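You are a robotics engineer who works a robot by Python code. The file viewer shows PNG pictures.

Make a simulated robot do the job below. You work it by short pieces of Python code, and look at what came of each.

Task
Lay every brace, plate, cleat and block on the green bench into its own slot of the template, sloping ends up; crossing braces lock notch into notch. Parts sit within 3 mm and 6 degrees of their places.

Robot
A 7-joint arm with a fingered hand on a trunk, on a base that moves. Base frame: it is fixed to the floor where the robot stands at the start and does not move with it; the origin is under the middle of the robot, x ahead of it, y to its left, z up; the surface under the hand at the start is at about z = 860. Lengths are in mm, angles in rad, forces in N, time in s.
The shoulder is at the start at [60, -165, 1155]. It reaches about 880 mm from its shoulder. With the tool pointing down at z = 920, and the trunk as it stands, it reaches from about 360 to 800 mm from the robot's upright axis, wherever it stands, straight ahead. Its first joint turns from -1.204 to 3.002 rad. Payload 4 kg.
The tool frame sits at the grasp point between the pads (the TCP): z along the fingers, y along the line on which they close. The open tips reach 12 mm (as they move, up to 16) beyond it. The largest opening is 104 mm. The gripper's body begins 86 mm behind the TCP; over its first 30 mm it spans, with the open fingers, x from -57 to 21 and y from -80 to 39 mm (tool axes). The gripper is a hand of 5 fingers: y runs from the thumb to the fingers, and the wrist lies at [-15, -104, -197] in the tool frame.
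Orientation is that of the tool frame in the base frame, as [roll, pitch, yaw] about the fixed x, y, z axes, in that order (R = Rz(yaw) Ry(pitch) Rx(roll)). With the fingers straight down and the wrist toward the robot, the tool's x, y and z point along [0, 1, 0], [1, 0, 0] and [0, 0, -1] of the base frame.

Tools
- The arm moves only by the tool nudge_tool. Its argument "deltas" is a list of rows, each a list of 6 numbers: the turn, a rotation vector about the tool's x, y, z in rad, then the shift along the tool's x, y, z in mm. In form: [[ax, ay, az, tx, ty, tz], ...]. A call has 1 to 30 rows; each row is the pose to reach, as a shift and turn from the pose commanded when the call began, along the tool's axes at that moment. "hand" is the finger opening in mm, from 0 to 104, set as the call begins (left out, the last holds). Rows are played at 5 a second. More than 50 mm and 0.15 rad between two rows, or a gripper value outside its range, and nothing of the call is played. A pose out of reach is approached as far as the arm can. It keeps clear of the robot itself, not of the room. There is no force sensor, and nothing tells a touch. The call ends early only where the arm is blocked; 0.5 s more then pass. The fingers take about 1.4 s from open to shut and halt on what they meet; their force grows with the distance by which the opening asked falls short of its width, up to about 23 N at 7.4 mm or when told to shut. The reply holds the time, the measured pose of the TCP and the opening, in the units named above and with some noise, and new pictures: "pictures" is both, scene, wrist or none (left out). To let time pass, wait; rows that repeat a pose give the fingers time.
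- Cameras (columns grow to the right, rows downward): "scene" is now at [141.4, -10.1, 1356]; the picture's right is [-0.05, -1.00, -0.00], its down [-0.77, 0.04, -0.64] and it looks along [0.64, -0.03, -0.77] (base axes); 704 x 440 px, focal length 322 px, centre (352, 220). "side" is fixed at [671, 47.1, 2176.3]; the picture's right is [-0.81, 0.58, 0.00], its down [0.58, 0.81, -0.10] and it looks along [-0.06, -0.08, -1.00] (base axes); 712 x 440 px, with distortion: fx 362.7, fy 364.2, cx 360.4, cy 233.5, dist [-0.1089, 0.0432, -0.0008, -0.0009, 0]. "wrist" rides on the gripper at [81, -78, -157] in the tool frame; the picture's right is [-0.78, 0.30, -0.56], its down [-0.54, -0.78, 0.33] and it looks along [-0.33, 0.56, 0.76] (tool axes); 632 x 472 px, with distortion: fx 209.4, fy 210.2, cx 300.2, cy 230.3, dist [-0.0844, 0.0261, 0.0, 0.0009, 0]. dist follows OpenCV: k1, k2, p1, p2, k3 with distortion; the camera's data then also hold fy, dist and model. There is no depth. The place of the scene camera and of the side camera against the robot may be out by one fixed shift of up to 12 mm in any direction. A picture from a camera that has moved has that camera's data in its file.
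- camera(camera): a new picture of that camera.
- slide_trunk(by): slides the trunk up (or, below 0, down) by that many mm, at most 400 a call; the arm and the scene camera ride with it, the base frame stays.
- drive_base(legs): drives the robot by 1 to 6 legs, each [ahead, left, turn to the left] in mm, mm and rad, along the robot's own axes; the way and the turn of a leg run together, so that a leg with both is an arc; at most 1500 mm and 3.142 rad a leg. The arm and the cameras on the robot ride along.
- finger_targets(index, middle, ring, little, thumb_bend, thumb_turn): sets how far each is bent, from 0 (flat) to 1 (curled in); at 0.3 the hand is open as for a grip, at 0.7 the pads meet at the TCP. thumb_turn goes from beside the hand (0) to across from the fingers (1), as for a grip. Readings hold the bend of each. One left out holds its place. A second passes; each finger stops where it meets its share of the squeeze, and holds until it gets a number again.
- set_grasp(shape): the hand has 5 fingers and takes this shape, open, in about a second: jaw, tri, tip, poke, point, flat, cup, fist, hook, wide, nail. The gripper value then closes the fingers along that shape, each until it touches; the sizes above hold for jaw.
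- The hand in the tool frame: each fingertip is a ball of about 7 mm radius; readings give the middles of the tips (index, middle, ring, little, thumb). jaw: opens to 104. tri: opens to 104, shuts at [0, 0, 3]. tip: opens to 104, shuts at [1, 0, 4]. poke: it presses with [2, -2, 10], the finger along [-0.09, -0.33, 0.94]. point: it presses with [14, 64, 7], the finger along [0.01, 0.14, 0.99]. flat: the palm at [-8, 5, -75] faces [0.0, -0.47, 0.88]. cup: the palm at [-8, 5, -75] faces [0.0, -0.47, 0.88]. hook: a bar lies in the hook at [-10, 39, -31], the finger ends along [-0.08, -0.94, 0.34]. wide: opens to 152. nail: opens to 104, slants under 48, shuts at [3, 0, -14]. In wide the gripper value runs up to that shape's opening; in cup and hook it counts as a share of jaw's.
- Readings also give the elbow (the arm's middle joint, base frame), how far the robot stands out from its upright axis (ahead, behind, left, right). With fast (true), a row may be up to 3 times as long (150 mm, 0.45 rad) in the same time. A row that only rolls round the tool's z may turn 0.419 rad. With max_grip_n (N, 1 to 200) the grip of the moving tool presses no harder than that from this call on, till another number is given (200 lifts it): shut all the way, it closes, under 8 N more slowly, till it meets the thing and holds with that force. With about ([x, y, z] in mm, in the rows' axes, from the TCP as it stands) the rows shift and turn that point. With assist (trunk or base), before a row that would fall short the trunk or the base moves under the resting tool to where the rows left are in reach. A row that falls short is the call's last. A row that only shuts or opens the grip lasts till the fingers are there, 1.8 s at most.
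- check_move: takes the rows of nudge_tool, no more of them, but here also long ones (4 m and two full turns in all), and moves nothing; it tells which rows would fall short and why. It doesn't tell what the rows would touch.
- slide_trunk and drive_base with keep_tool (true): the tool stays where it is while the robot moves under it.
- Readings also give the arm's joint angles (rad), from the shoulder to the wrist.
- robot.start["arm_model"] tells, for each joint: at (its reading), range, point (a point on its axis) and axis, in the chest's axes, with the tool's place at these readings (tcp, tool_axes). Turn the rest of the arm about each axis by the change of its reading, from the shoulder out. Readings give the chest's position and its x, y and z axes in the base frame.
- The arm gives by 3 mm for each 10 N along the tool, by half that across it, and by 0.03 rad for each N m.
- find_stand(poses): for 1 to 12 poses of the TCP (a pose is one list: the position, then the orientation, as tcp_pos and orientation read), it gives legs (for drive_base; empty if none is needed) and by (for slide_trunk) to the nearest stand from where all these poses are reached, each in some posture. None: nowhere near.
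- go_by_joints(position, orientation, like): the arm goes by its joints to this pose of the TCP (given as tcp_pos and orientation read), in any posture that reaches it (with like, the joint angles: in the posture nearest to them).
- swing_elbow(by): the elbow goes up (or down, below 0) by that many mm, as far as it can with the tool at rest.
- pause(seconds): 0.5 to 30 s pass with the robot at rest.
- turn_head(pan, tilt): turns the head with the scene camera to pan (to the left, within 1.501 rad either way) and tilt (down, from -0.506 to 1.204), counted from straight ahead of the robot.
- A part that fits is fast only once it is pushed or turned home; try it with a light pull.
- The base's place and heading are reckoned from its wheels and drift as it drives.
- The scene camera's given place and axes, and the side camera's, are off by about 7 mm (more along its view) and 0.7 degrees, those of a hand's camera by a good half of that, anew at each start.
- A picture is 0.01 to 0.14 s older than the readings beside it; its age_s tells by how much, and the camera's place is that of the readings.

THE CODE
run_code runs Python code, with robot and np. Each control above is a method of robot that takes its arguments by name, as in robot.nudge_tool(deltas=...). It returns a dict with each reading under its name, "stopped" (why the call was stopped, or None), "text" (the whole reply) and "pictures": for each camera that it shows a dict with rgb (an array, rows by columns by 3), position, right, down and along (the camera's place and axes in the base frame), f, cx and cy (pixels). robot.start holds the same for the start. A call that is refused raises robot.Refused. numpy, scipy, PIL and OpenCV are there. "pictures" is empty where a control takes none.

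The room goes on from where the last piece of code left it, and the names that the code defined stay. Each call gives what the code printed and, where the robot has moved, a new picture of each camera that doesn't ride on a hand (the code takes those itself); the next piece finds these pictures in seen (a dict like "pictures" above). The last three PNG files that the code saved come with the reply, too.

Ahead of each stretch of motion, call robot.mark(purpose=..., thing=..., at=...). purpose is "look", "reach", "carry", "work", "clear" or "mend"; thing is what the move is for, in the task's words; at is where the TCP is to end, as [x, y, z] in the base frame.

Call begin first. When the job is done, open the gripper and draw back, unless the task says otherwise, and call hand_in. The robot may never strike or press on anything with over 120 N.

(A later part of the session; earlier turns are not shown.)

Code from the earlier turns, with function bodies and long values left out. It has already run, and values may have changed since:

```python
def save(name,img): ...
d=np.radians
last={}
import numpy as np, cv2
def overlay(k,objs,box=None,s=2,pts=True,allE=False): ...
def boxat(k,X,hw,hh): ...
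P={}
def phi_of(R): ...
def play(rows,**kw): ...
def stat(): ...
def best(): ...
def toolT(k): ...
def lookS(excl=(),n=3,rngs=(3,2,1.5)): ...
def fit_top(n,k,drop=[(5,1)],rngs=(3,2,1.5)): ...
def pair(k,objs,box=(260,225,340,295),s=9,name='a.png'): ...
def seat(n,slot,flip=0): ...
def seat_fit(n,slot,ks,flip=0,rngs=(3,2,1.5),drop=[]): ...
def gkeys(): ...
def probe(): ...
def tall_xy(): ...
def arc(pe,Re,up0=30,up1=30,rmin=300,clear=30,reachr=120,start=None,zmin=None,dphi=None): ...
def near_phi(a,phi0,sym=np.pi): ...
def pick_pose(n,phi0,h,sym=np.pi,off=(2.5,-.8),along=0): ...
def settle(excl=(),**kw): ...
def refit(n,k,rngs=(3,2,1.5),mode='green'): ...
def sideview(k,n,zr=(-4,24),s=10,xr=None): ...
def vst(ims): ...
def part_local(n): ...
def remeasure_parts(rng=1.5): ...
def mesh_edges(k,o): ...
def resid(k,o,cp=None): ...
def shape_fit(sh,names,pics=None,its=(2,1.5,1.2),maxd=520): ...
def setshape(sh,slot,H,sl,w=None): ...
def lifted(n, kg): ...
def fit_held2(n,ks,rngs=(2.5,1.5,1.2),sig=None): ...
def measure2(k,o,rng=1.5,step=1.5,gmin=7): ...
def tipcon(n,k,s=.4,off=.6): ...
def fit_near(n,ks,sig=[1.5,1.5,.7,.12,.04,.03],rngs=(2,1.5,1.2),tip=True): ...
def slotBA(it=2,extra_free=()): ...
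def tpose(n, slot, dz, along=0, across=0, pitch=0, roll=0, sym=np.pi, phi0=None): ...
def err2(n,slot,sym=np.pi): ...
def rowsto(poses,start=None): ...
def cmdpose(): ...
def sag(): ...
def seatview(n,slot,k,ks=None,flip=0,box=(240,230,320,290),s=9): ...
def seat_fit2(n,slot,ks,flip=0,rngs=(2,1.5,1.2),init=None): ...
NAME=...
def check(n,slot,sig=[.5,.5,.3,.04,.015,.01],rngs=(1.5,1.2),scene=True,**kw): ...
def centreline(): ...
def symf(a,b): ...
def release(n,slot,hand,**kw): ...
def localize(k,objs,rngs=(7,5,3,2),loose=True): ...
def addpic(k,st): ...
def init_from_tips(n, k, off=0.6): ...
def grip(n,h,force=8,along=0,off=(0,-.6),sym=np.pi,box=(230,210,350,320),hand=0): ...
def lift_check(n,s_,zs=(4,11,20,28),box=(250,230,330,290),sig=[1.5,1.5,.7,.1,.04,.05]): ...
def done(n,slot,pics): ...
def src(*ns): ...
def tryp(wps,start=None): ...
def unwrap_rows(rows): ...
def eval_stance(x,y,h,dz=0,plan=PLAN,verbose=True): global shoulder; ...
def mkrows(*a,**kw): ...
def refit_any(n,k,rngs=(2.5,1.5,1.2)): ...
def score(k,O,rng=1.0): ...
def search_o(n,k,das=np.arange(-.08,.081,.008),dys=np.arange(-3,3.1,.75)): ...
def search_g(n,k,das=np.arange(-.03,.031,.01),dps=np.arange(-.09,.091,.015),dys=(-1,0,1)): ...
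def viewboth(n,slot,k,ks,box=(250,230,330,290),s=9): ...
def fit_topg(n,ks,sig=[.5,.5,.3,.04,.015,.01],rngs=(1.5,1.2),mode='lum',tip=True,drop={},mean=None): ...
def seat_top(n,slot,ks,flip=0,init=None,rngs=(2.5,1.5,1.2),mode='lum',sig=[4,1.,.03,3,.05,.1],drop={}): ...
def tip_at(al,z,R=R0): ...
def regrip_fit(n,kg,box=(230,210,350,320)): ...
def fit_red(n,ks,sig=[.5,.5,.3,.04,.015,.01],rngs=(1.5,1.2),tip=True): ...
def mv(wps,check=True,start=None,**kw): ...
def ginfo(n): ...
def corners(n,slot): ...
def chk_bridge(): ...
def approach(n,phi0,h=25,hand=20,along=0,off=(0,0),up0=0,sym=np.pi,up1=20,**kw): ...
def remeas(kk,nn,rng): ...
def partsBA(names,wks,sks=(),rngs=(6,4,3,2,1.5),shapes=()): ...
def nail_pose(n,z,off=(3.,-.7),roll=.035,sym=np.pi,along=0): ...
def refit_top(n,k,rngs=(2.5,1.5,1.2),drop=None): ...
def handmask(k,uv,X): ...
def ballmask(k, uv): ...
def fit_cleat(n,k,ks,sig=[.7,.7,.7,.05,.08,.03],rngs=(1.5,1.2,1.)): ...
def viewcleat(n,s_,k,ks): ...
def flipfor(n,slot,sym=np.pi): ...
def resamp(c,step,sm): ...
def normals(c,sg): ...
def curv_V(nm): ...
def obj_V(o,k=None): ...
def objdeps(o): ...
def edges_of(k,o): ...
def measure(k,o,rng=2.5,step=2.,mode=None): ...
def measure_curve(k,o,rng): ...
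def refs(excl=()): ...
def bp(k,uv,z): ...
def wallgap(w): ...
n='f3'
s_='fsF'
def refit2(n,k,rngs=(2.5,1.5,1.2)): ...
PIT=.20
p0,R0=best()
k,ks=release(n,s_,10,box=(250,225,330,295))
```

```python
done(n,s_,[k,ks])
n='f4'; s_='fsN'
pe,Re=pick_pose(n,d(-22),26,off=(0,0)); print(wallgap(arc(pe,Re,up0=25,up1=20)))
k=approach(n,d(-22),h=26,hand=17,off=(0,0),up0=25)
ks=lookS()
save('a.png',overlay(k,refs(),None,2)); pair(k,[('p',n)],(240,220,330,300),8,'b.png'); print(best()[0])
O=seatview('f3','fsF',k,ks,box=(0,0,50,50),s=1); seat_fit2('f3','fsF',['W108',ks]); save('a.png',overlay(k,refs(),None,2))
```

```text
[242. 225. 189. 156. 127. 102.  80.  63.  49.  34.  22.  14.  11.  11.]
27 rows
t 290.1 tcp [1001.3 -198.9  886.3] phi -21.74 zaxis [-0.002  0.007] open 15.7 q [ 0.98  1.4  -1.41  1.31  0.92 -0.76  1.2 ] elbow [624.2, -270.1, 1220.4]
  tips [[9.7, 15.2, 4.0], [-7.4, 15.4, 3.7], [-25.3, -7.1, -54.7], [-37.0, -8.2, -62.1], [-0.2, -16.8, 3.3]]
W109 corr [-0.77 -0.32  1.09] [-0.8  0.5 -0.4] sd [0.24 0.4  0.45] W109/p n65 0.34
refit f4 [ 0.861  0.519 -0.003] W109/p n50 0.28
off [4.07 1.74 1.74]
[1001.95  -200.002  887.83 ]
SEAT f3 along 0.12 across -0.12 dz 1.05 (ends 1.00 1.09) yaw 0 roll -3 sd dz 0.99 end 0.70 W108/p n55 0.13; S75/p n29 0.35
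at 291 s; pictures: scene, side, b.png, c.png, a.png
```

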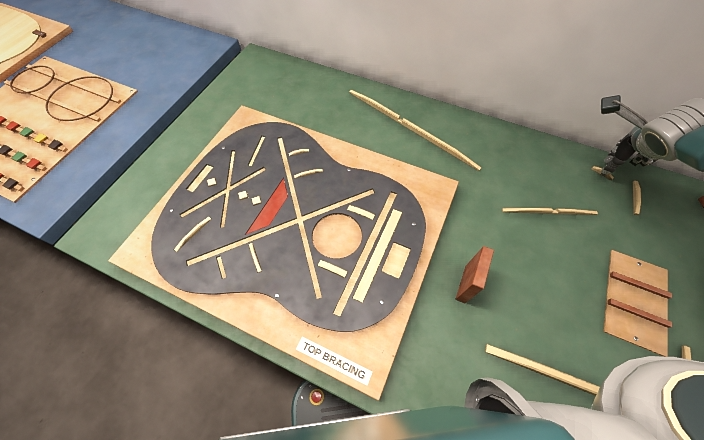

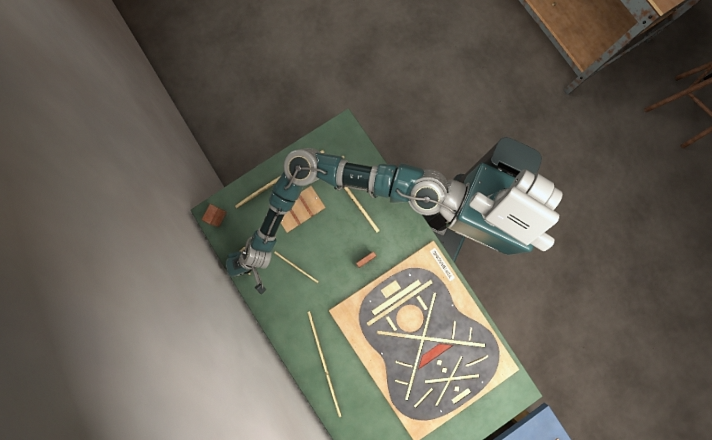

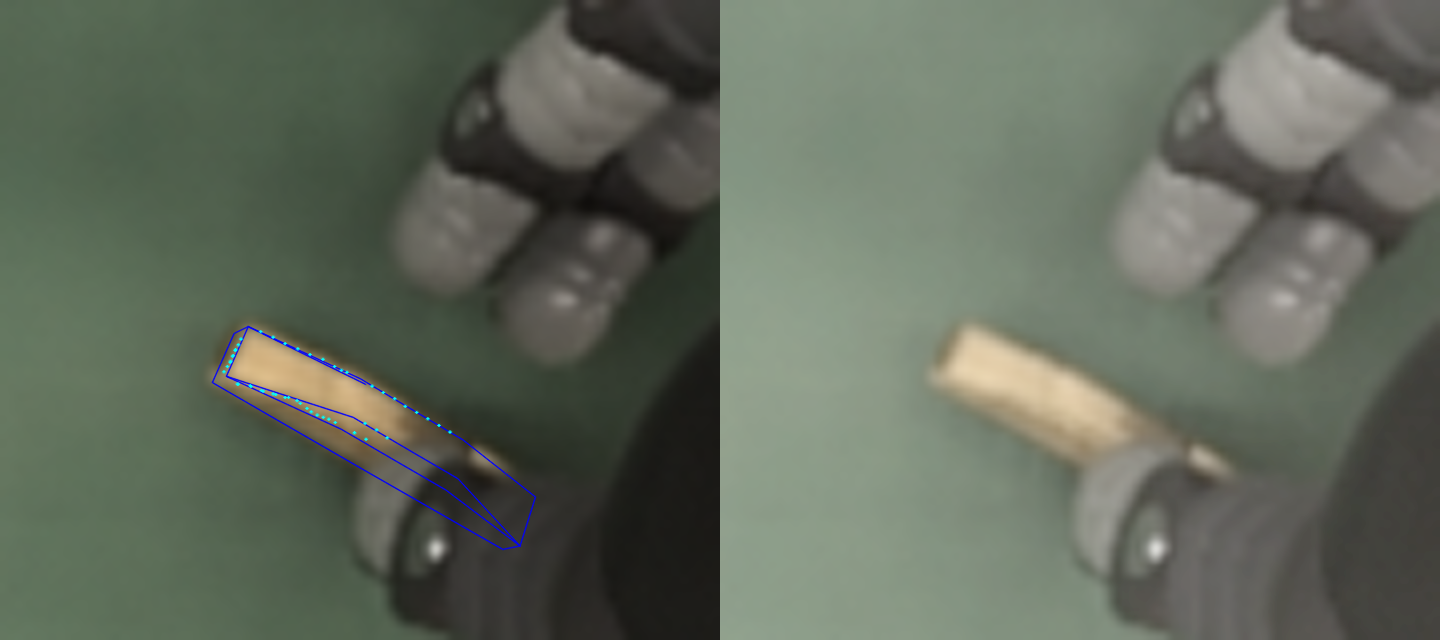

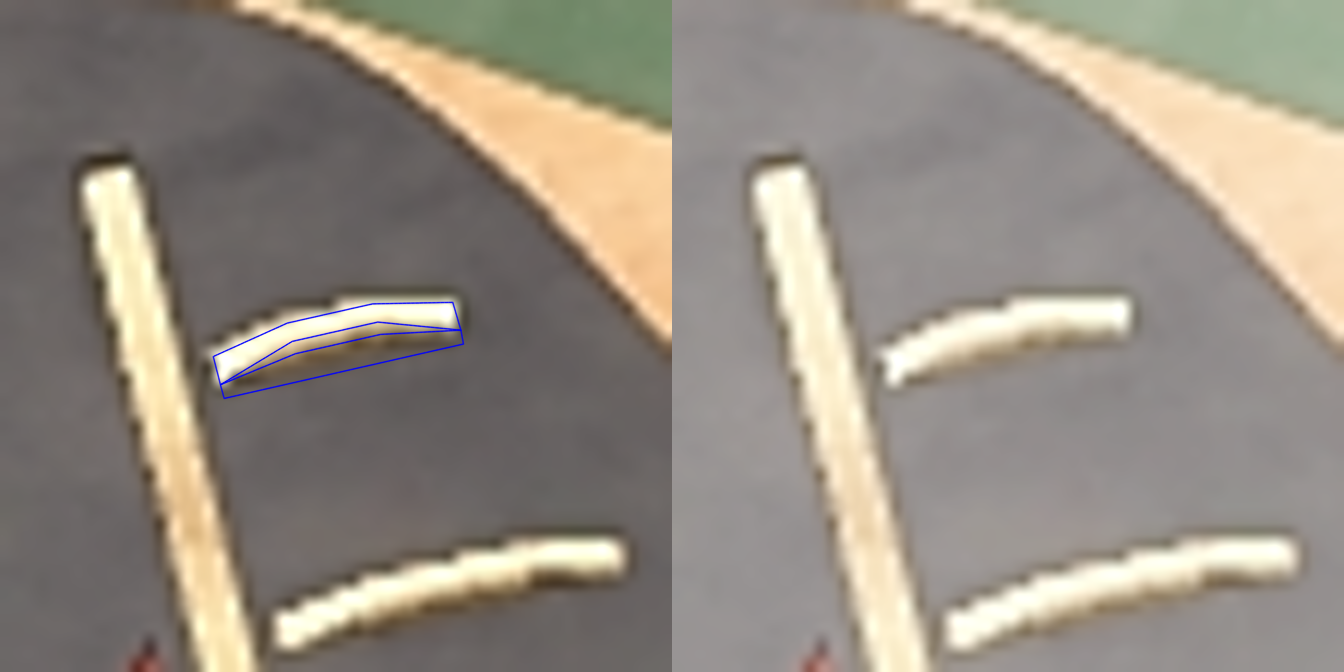

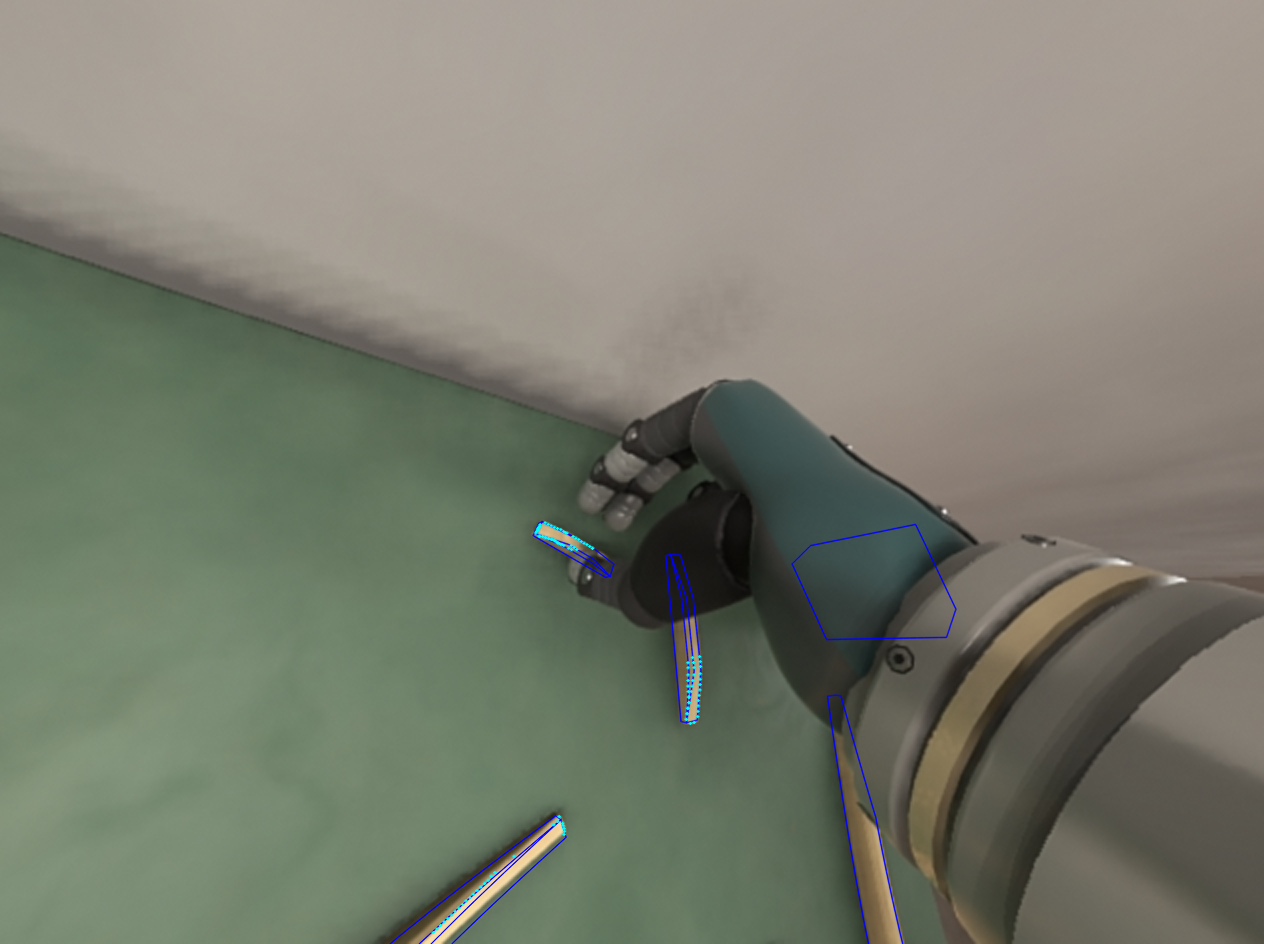

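```python
kg=grip(n,12.7,off=(0.3,-.5),box=(250,225,340,300)); t=np.array(last['fingertips']); gap=t[:2,1].mean()-t[4,1]; print('gap',gap)
if gap>15.8: k=lift_check(n,s_,zs=(4,11,20,31),box=(250,225,340,300))
```

```text
4 rows
t 292.5 tcp [ 998.4 -201.8  873. ] phi -22.37 zaxis [0.006 0.001] open 0.0 q [ 0.95  1.39 -1.42  1.29  0.89 -0.74  1.24] elbow [622.8, -268.8, 1218.0]
  tips [[8.8, 8.2, 6.2], [-7.5, 8.1, 4.9], [-25.3, -7.1, -54.7], [-37.0, -8.2, -62.1], [0.6, -10.8, 5.1]]
sag [0.4 0.  1.1] [ 0.9 -0.6  1.7]
W110 corr [-0.08 -1.4   1.82] [-1.   0.7  0.4] sd [0.23 0.39 0.41] W110/p n69 0.41
refit f4 [ 0.479 -0.588 -0.006] W110/p n46 0.36
in hand [ 0.936 -0.1   14.293] [-3.136 -0.     0.012]
gap 18.95
t 293.8 tcp [ 999.6 -200.   903.3] phi -22.37 zaxis [ 0.005 -0.   ] open 0.0 q [ 0.98  1.44 -1.39  1.35  0.92 -0.8   1.2 ] elbow [618.9, -276.8, 1228.4]
  tips [[7.8, 3.7, 4.7], [-9.0, 7.9, 3.8], [-25.4, -5.9, -64.2], [-35.2, -7.2, -68.3], [-1.0, -12.2, 3.0]]
W111 corr [-1.57 -1.46  0.77] [0.8 0.9 1.4] sd [0.17 0.29 0.44] W111/p n310 0.24
in hand [-0.07 -2.91 14.13] rot [ 49. -28. -88.] sd [0.4  0.52 0.57] [53. 37. 20.] W111/g n43 0.20
at 294 s; pictures: scene, side, b.png, a.png
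```

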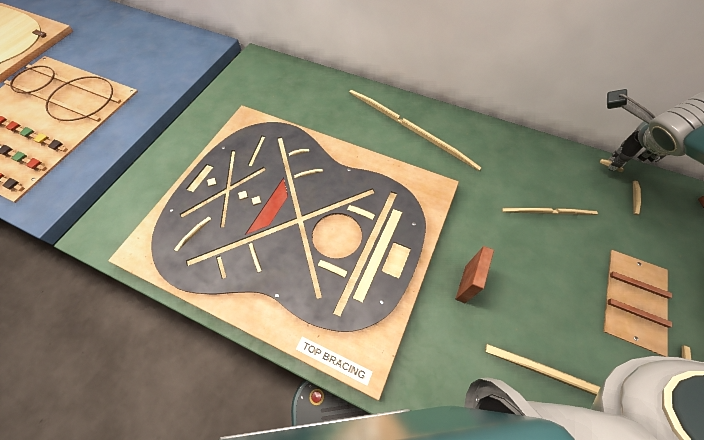

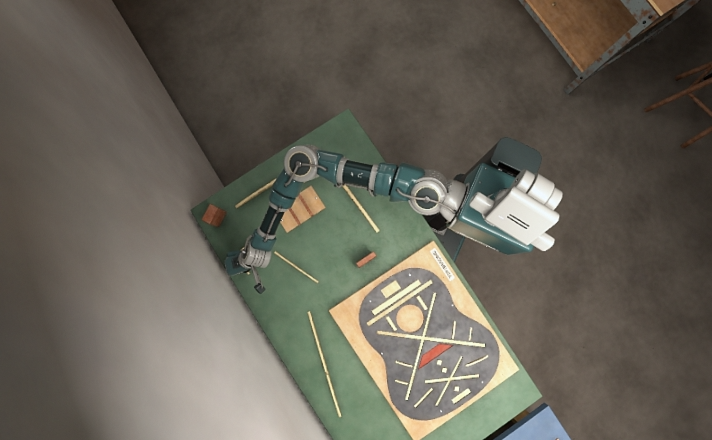

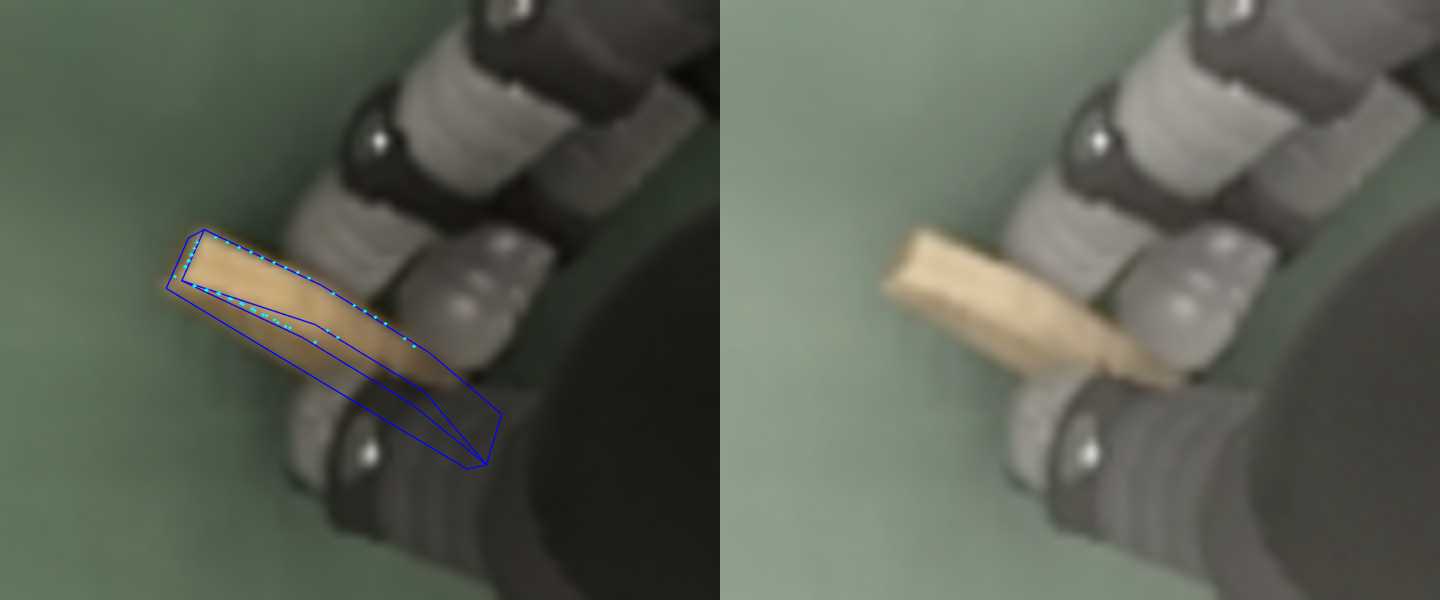

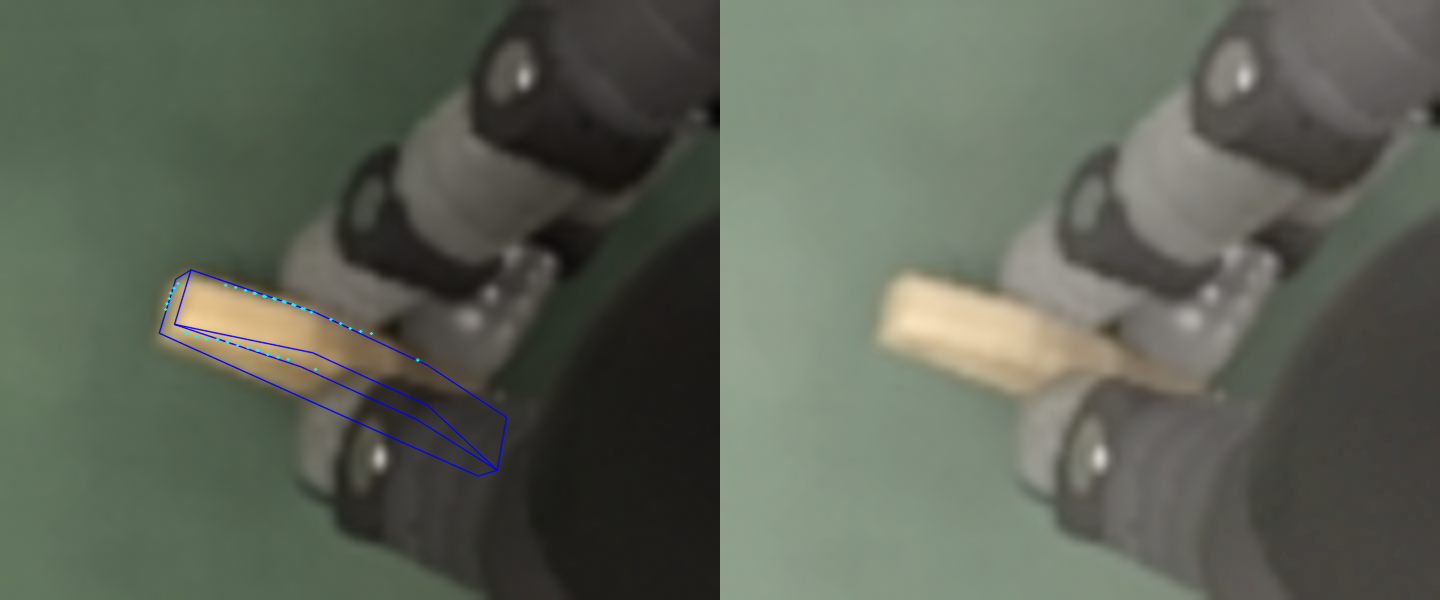

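```python
g0=P['g_'+n].copy(); ks=lookS(n=4)
P['g_'+n][:]=[0,-2.7,13.8,0.03,0,-.2]
search_g(n,[k],das=np.arange(-.06,.061,.02),dps=[-.05,0,.05],dys=(-1,-.5,0,.5,1))
fit_near(n,[k],sig=[1.5,1.5,.6,.05,.04,.05],rngs=(1.5,1.2,1.)); pair(k,[('g',n)],(250,225,340,300),8); pair(ks,[('g',n)],boxat(ks,best()[0]-[0,0,10],22,22),14,'c.png')
```

```text
[[32.015  0.04  -0.05   0.5  ]
 [31.638  0.06  -0.05   0.   ]
 [31.574  0.06   0.     0.   ]
 [30.465  0.02  -0.05   1.   ]]
in hand [-1.4  -2.61 13.47] rot [  37.  -27. -116.] sd [1.19 0.41 0.51] [39. 37. 19.] W111/g n46 0.34
at 294 s; pictures: a.png, c.png
```

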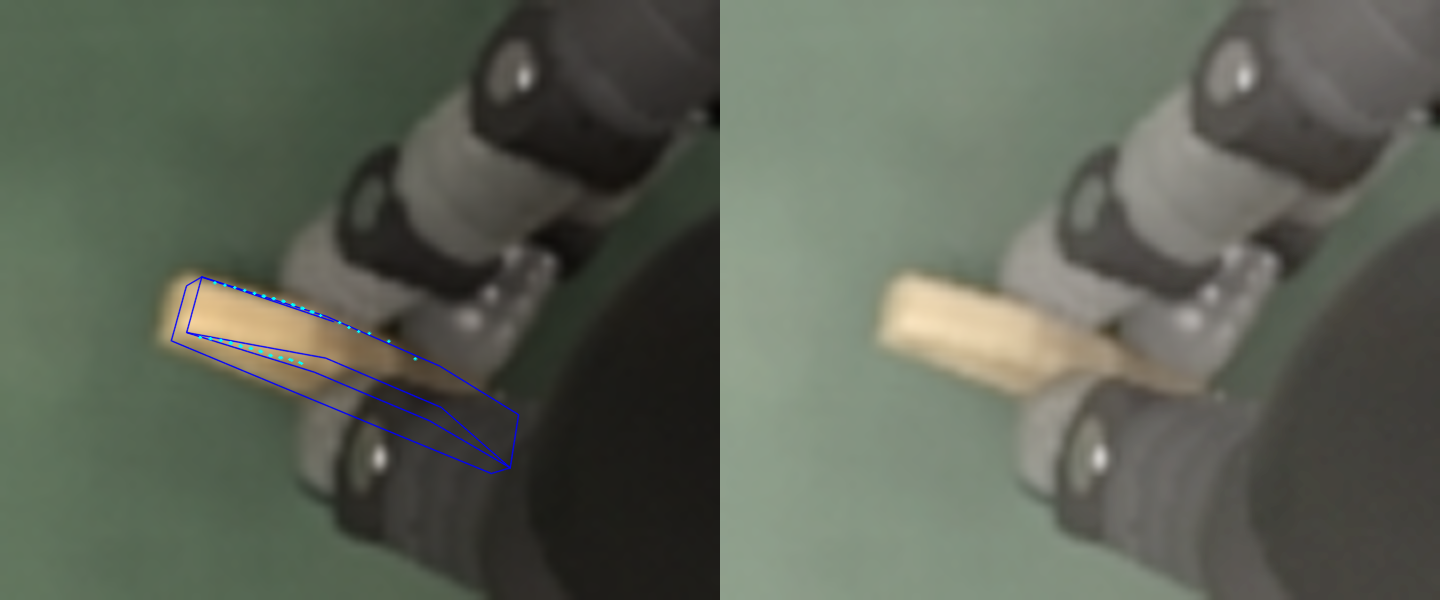

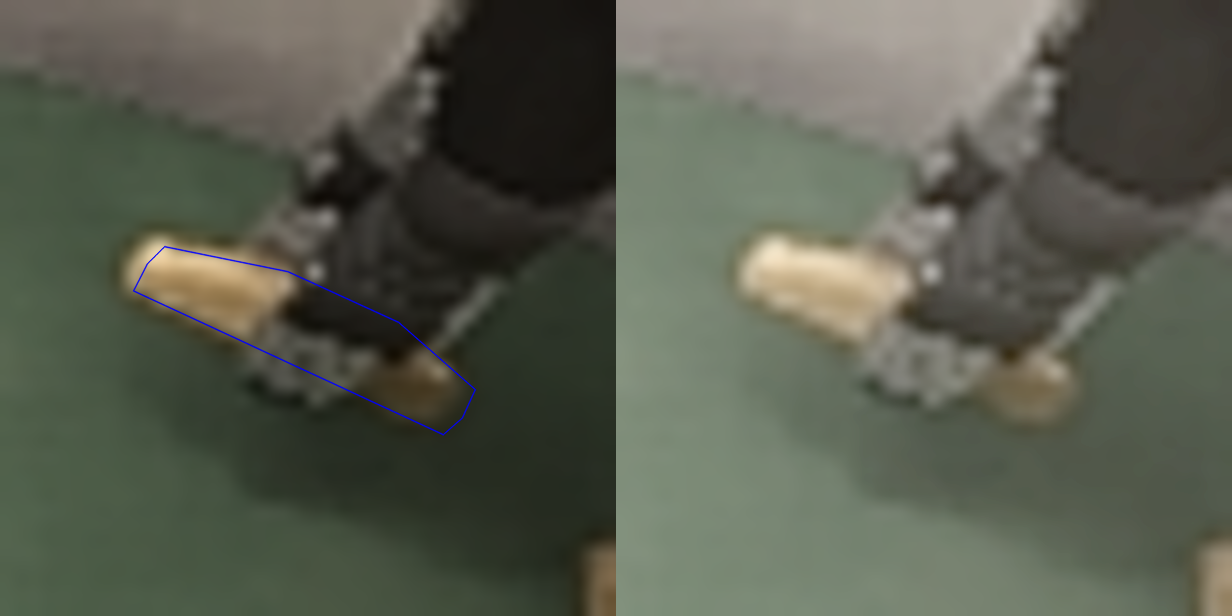

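```python
P['g_'+n][0]=1.0; P['g_'+n][1]-=.3
fit_near(n,[k],sig=[1.,1.,.5,.04,.03,.05],rngs=(1.5,1.2,1.)); pair(k,[('g',n)],(250,225,340,300),8,'b.png')
PIT=.21; ROL=.04
pe,Re=tpose(n,s_,4+6.5+23*PIT,0,0,PIT,ROL,phi0=d(137)); w=arc(pe,Re,up0=0,up1=15,dphi=(phi_of(Re)-phi_of(best()[1]))%(2*np.pi)); print(wallgap(w),Re[:,2],np.degrees(phi_of(Re))); print(np.array([q[0] for q in w]).round(0))
mv(w); stat()
k,ks,e=check(n,s_,sig=[1.5,1.5,.7,.06,.04,.05],rngs=(2.5,1.5,1.2),box=(250,225,330,295))
```

```text
in hand [ 0.23 -2.98 13.28] rot [  44.  -18. -129.] sd [0.88 0.34 0.44] [33. 28. 16.] W111/g n46 0.37
[ 26.  45.  65.  97. 141. 195. 258. 327. 394. 442. 492. 533. 533.] [ 0.128  0.145 -0.981] 129.80457322603297
[[ 987. -123.  912.]
 [ 969.  -45.  919.]
 [ 941.   32.  926.]
 [ 904.  104.  932.]
 [ 860.  172.  936.]
 [ 809.  233.  938.]
 [ 753.  286.  939.]
 [ 693.  331.  938.]
 [ 631.  368.  936.]
 [ 569.  396.  932.]
 [ 508.  416.  928.]
 [ 474.  456.  923.]
 [ 474.  456.  908.]]
30 rows
t 300.8 tcp [476.9 458.8 903.2] phi 129.51 zaxis [0.127 0.142] open 0.0 q [ 1.22  0.23 -1.72  1.87  1.   -0.78 -0.04] elbow [702.7, 91.9, 1140.4]
  tips [[7.8, 3.7, 4.7], [-9.0, 7.9, 3.8], [-24.7, -3.9, -64.8], [-37.0, -6.5, -71.2], [0.8, -11.6, 3.3]]
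W112 corr [-1.62 -3.08 -0.34] [-0.9  0.5 -0.5] sd [0.13 0.26 0.2 ] W112/s n471 0.18
in hand [ 1.67 -2.71 13.08] rot [  23.  -13. -125.] sd [0.49 0.39 0.55] [38. 33. 16.] W112/g n54 0.46; S77/g n23 0.57
ERR along 0.29 across -2.04 (ends +-1.86/--2.22) h 8.70 (ends 4.00/13.41) yaw 7.7 pitch 202 roll 15
at 301 s; pictures: scene, side, b.png, a.png, c.png
```

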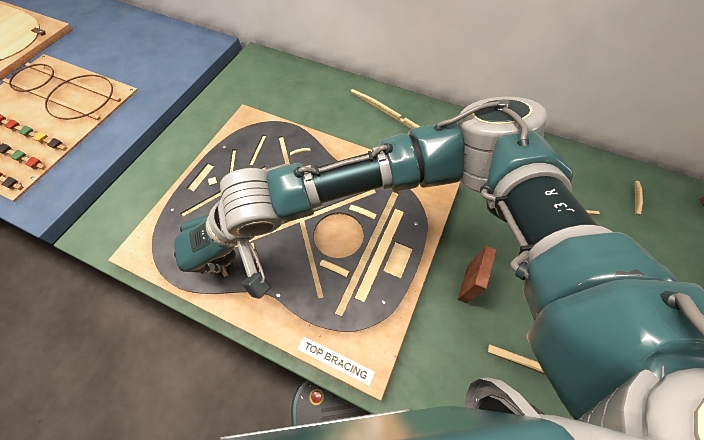

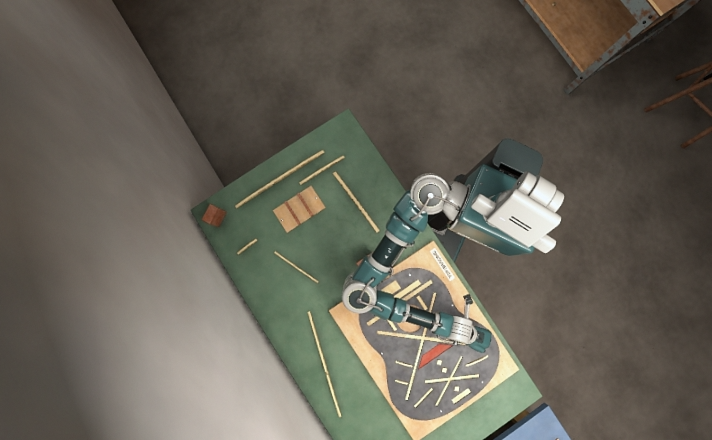

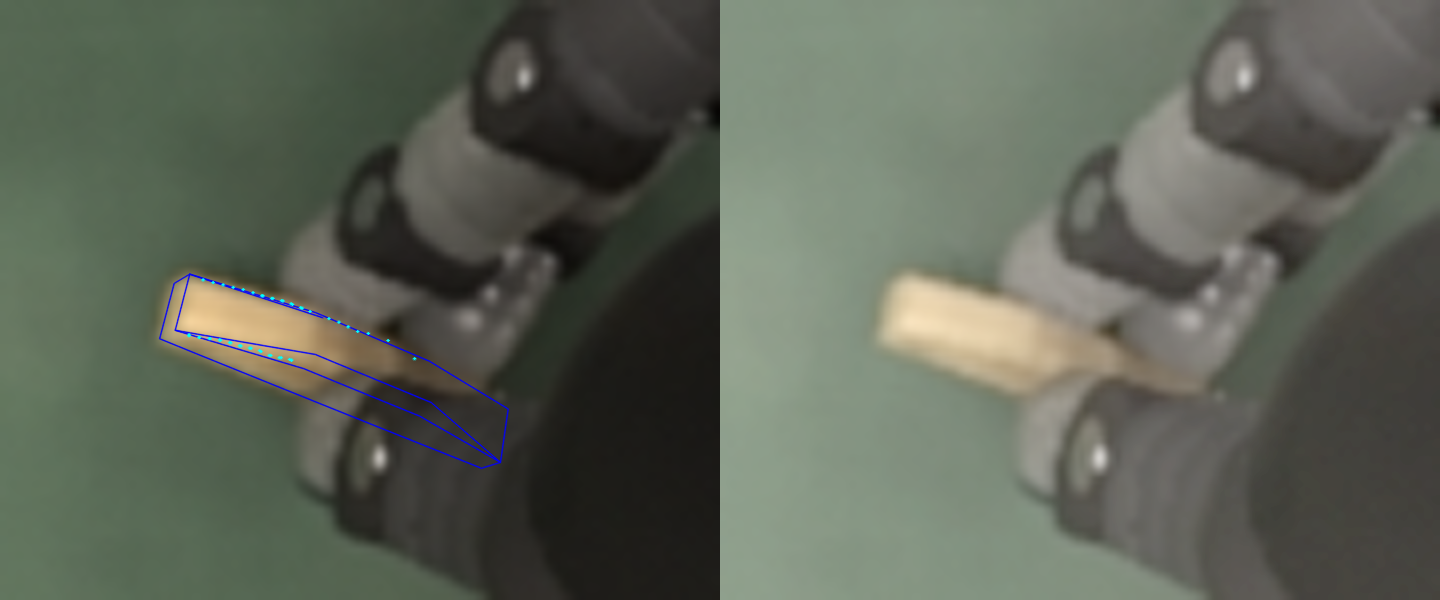

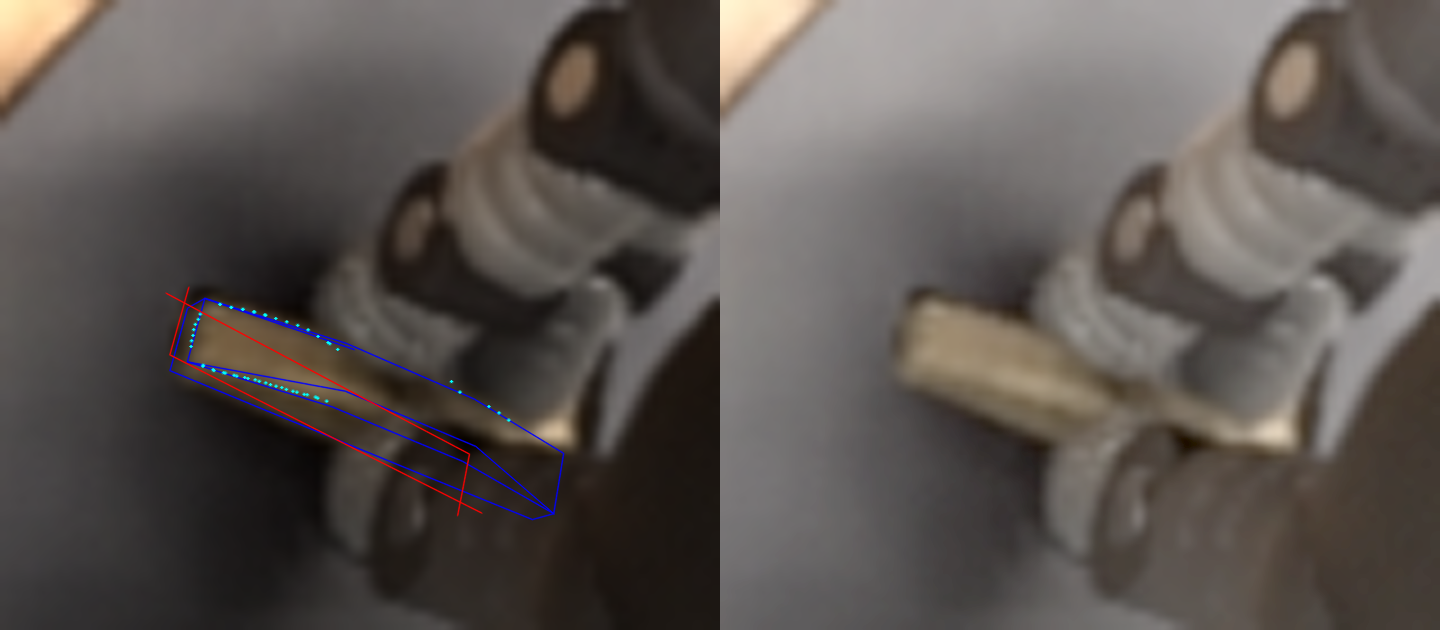

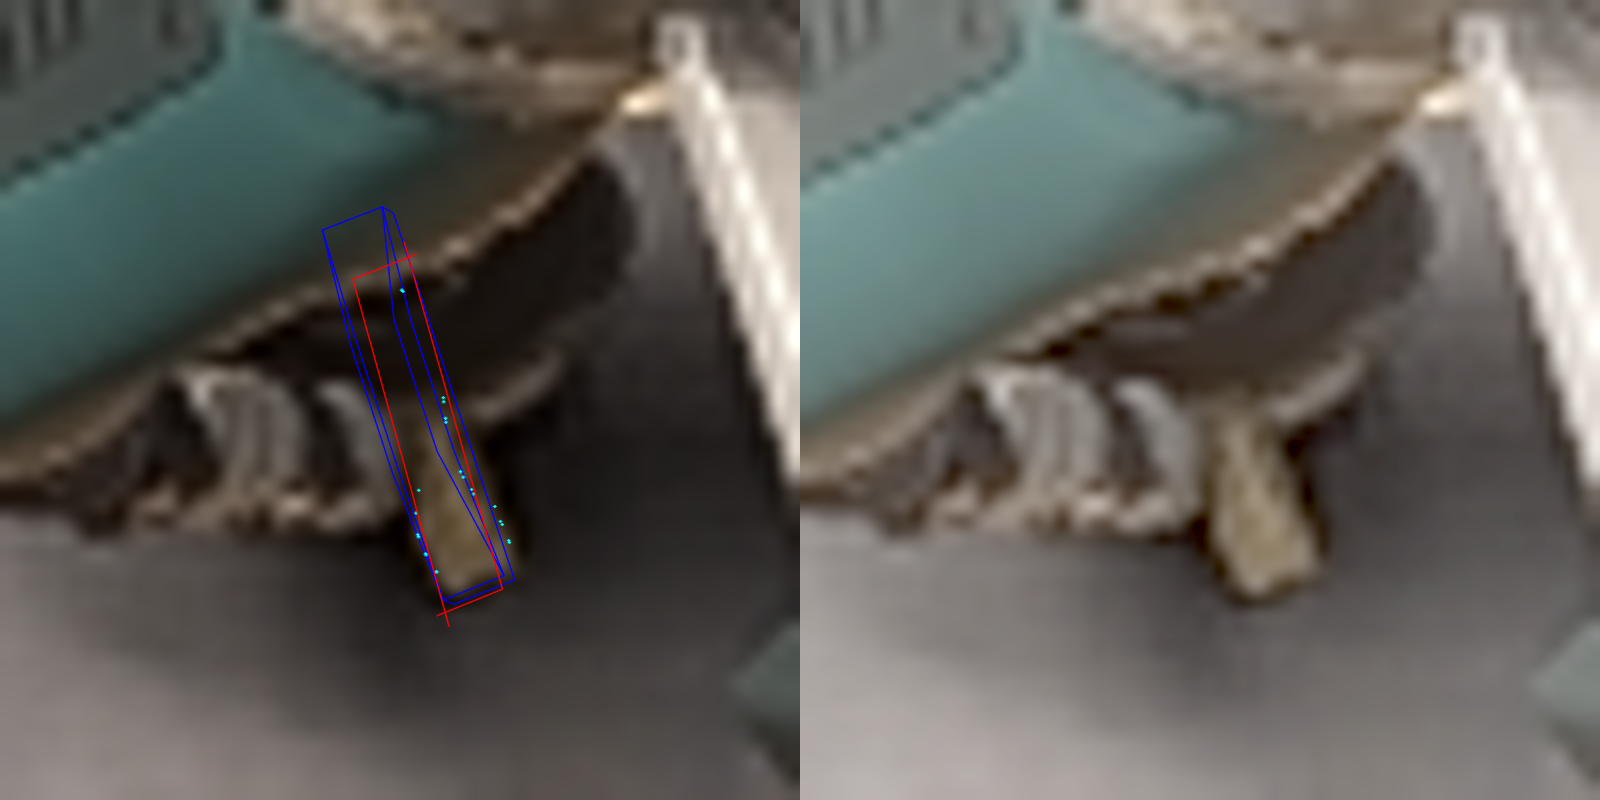

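```python
n='f4'; s_='fsN'
print(n,s_,PIT,ROL,P['s_'+s_],P['o_'+n],sag())
e=err2(n,s_)
robot.mark(purpose='carry',thing=NAME[n],at=[*P['s_'+s_][:2],895])
L=P['s_'+s_][3]
play(rowsto([tpose(n,s_,9.6,-0.1,-1.2,PIT,ROL),tpose(n,s_,9.8,-0.3,0.2,PIT,ROL)])); stat()
k,ks,e=check(n,s_,box=(250,225,330,295)); print(sag())
```

```text
f4 fsN 0.21 0.04 [477.818 455.881  -2.321  46.59    7.596] [ 998.744 -201.22     1.184    0.       0.       0.   ] [-0.238  0.605  0.963]
ERR along 0.29 across -2.04 (ends +-1.86/--2.22) h 8.70 (ends 4.00/13.41) yaw 7.7 pitch 202 roll 15
t 302.0 tcp [475.8 461.1 902.7] phi 129.92 zaxis [0.154 0.134] open 0.4 q [ 1.22  0.21 -1.73  1.86  0.98 -0.81 -0.02] elbow [697.9, 100.8, 1140.2]
  tips [[9.1, 4.2, 4.0], [-9.0, 7.9, 3.8], [-24.7, -3.9, -64.8], [-37.0, -6.5, -71.2], [-0.8, -12.1, 3.3]]
W113 corr [-0.29 -2.63 -1.76] [ 0.6  1.3 -0.3] sd [0.13 0.25 0.2 ] W113/s n495 0.17
in hand [ 1.58 -2.93 13.09] rot [  18.  -19. -133.] sd [0.24 0.27 0.28] [30. 13.  8.] W113/g n47 0.49; S78/g n16 0.63
ERR along -0.10 across 0.17 (ends +-0.07/-0.41) h 8.79 (ends 3.72/13.85) yaw -10.2 pitch 217 roll 43
[ 0.54   0.773 -0.509]
at 303 s; pictures: scene, side, a.png, c.png
```

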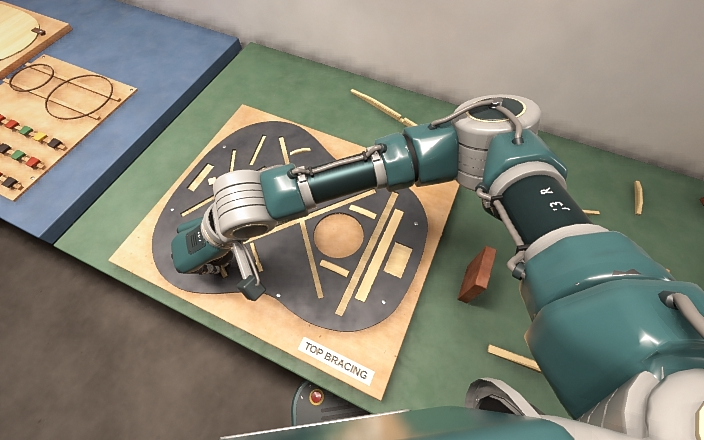

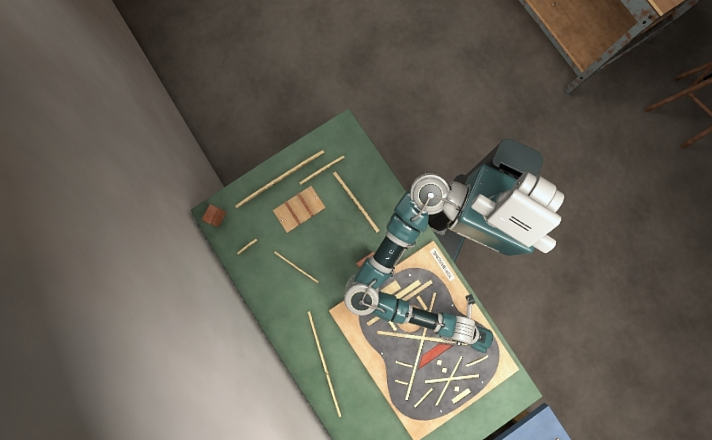

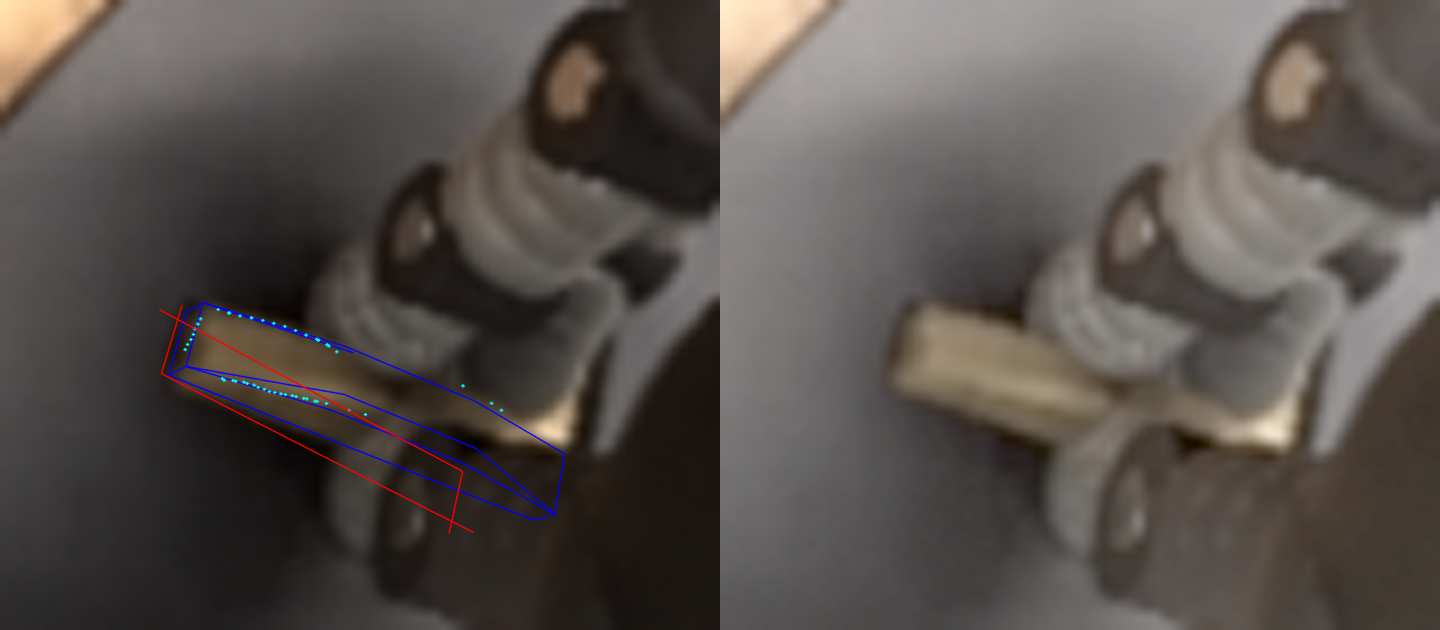

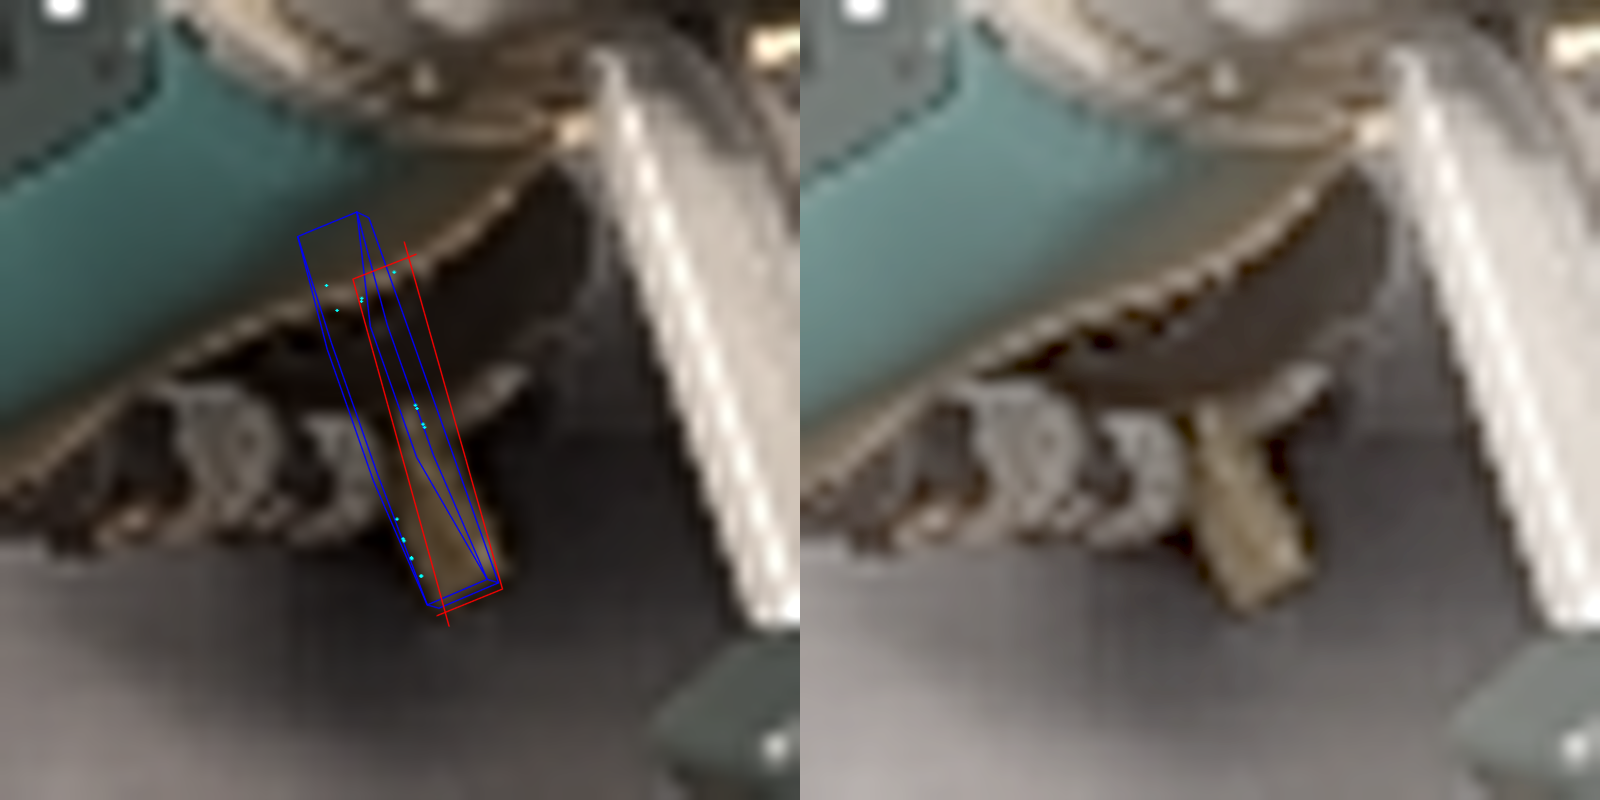

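```python
play(rowsto([tpose(n,s_,8.0,0.1,0.1,PIT,ROL),tpose(n,s_,7.2,0.3,0.1,PIT,ROL)])); stat()
k,ks,e=check(n,s_,box=(250,225,330,295)); print(sag())
```

```text
t 303.2 tcp [475.5 459.7 901.5] phi 129.26 zaxis [0.146 0.128] open 0.4 q [ 1.22  0.21 -1.72  1.86  0.99 -0.8  -0.02] elbow [699.8, 97.9, 1141.7]
  tips [[9.1, 4.2, 4.0], [-9.5, 7.1, 2.5], [-24.7, -3.9, -64.8], [-37.0, -6.5, -71.2], [-0.8, -12.1, 3.3]]
W114 corr [-1.75 -1.9  -1.78] [-1.   1.   1.2] sd [0.13 0.26 0.21] W114/s n474 0.18
in hand [ 1.22 -2.9  12.98] rot [  11.  -14. -133.] sd [0.25 0.24 0.27] [29. 13.  7.] W114/g n48 0.65; S79/g n24 0.64
ERR along -0.22 across -0.32 (ends +-0.34/--0.31) h 7.76 (ends 3.01/12.50) yaw -0.7 pitch 204 roll 30
[ 0.511 -0.443 -0.198]
at 304 s; pictures: scene, side, a.png, c.png
```

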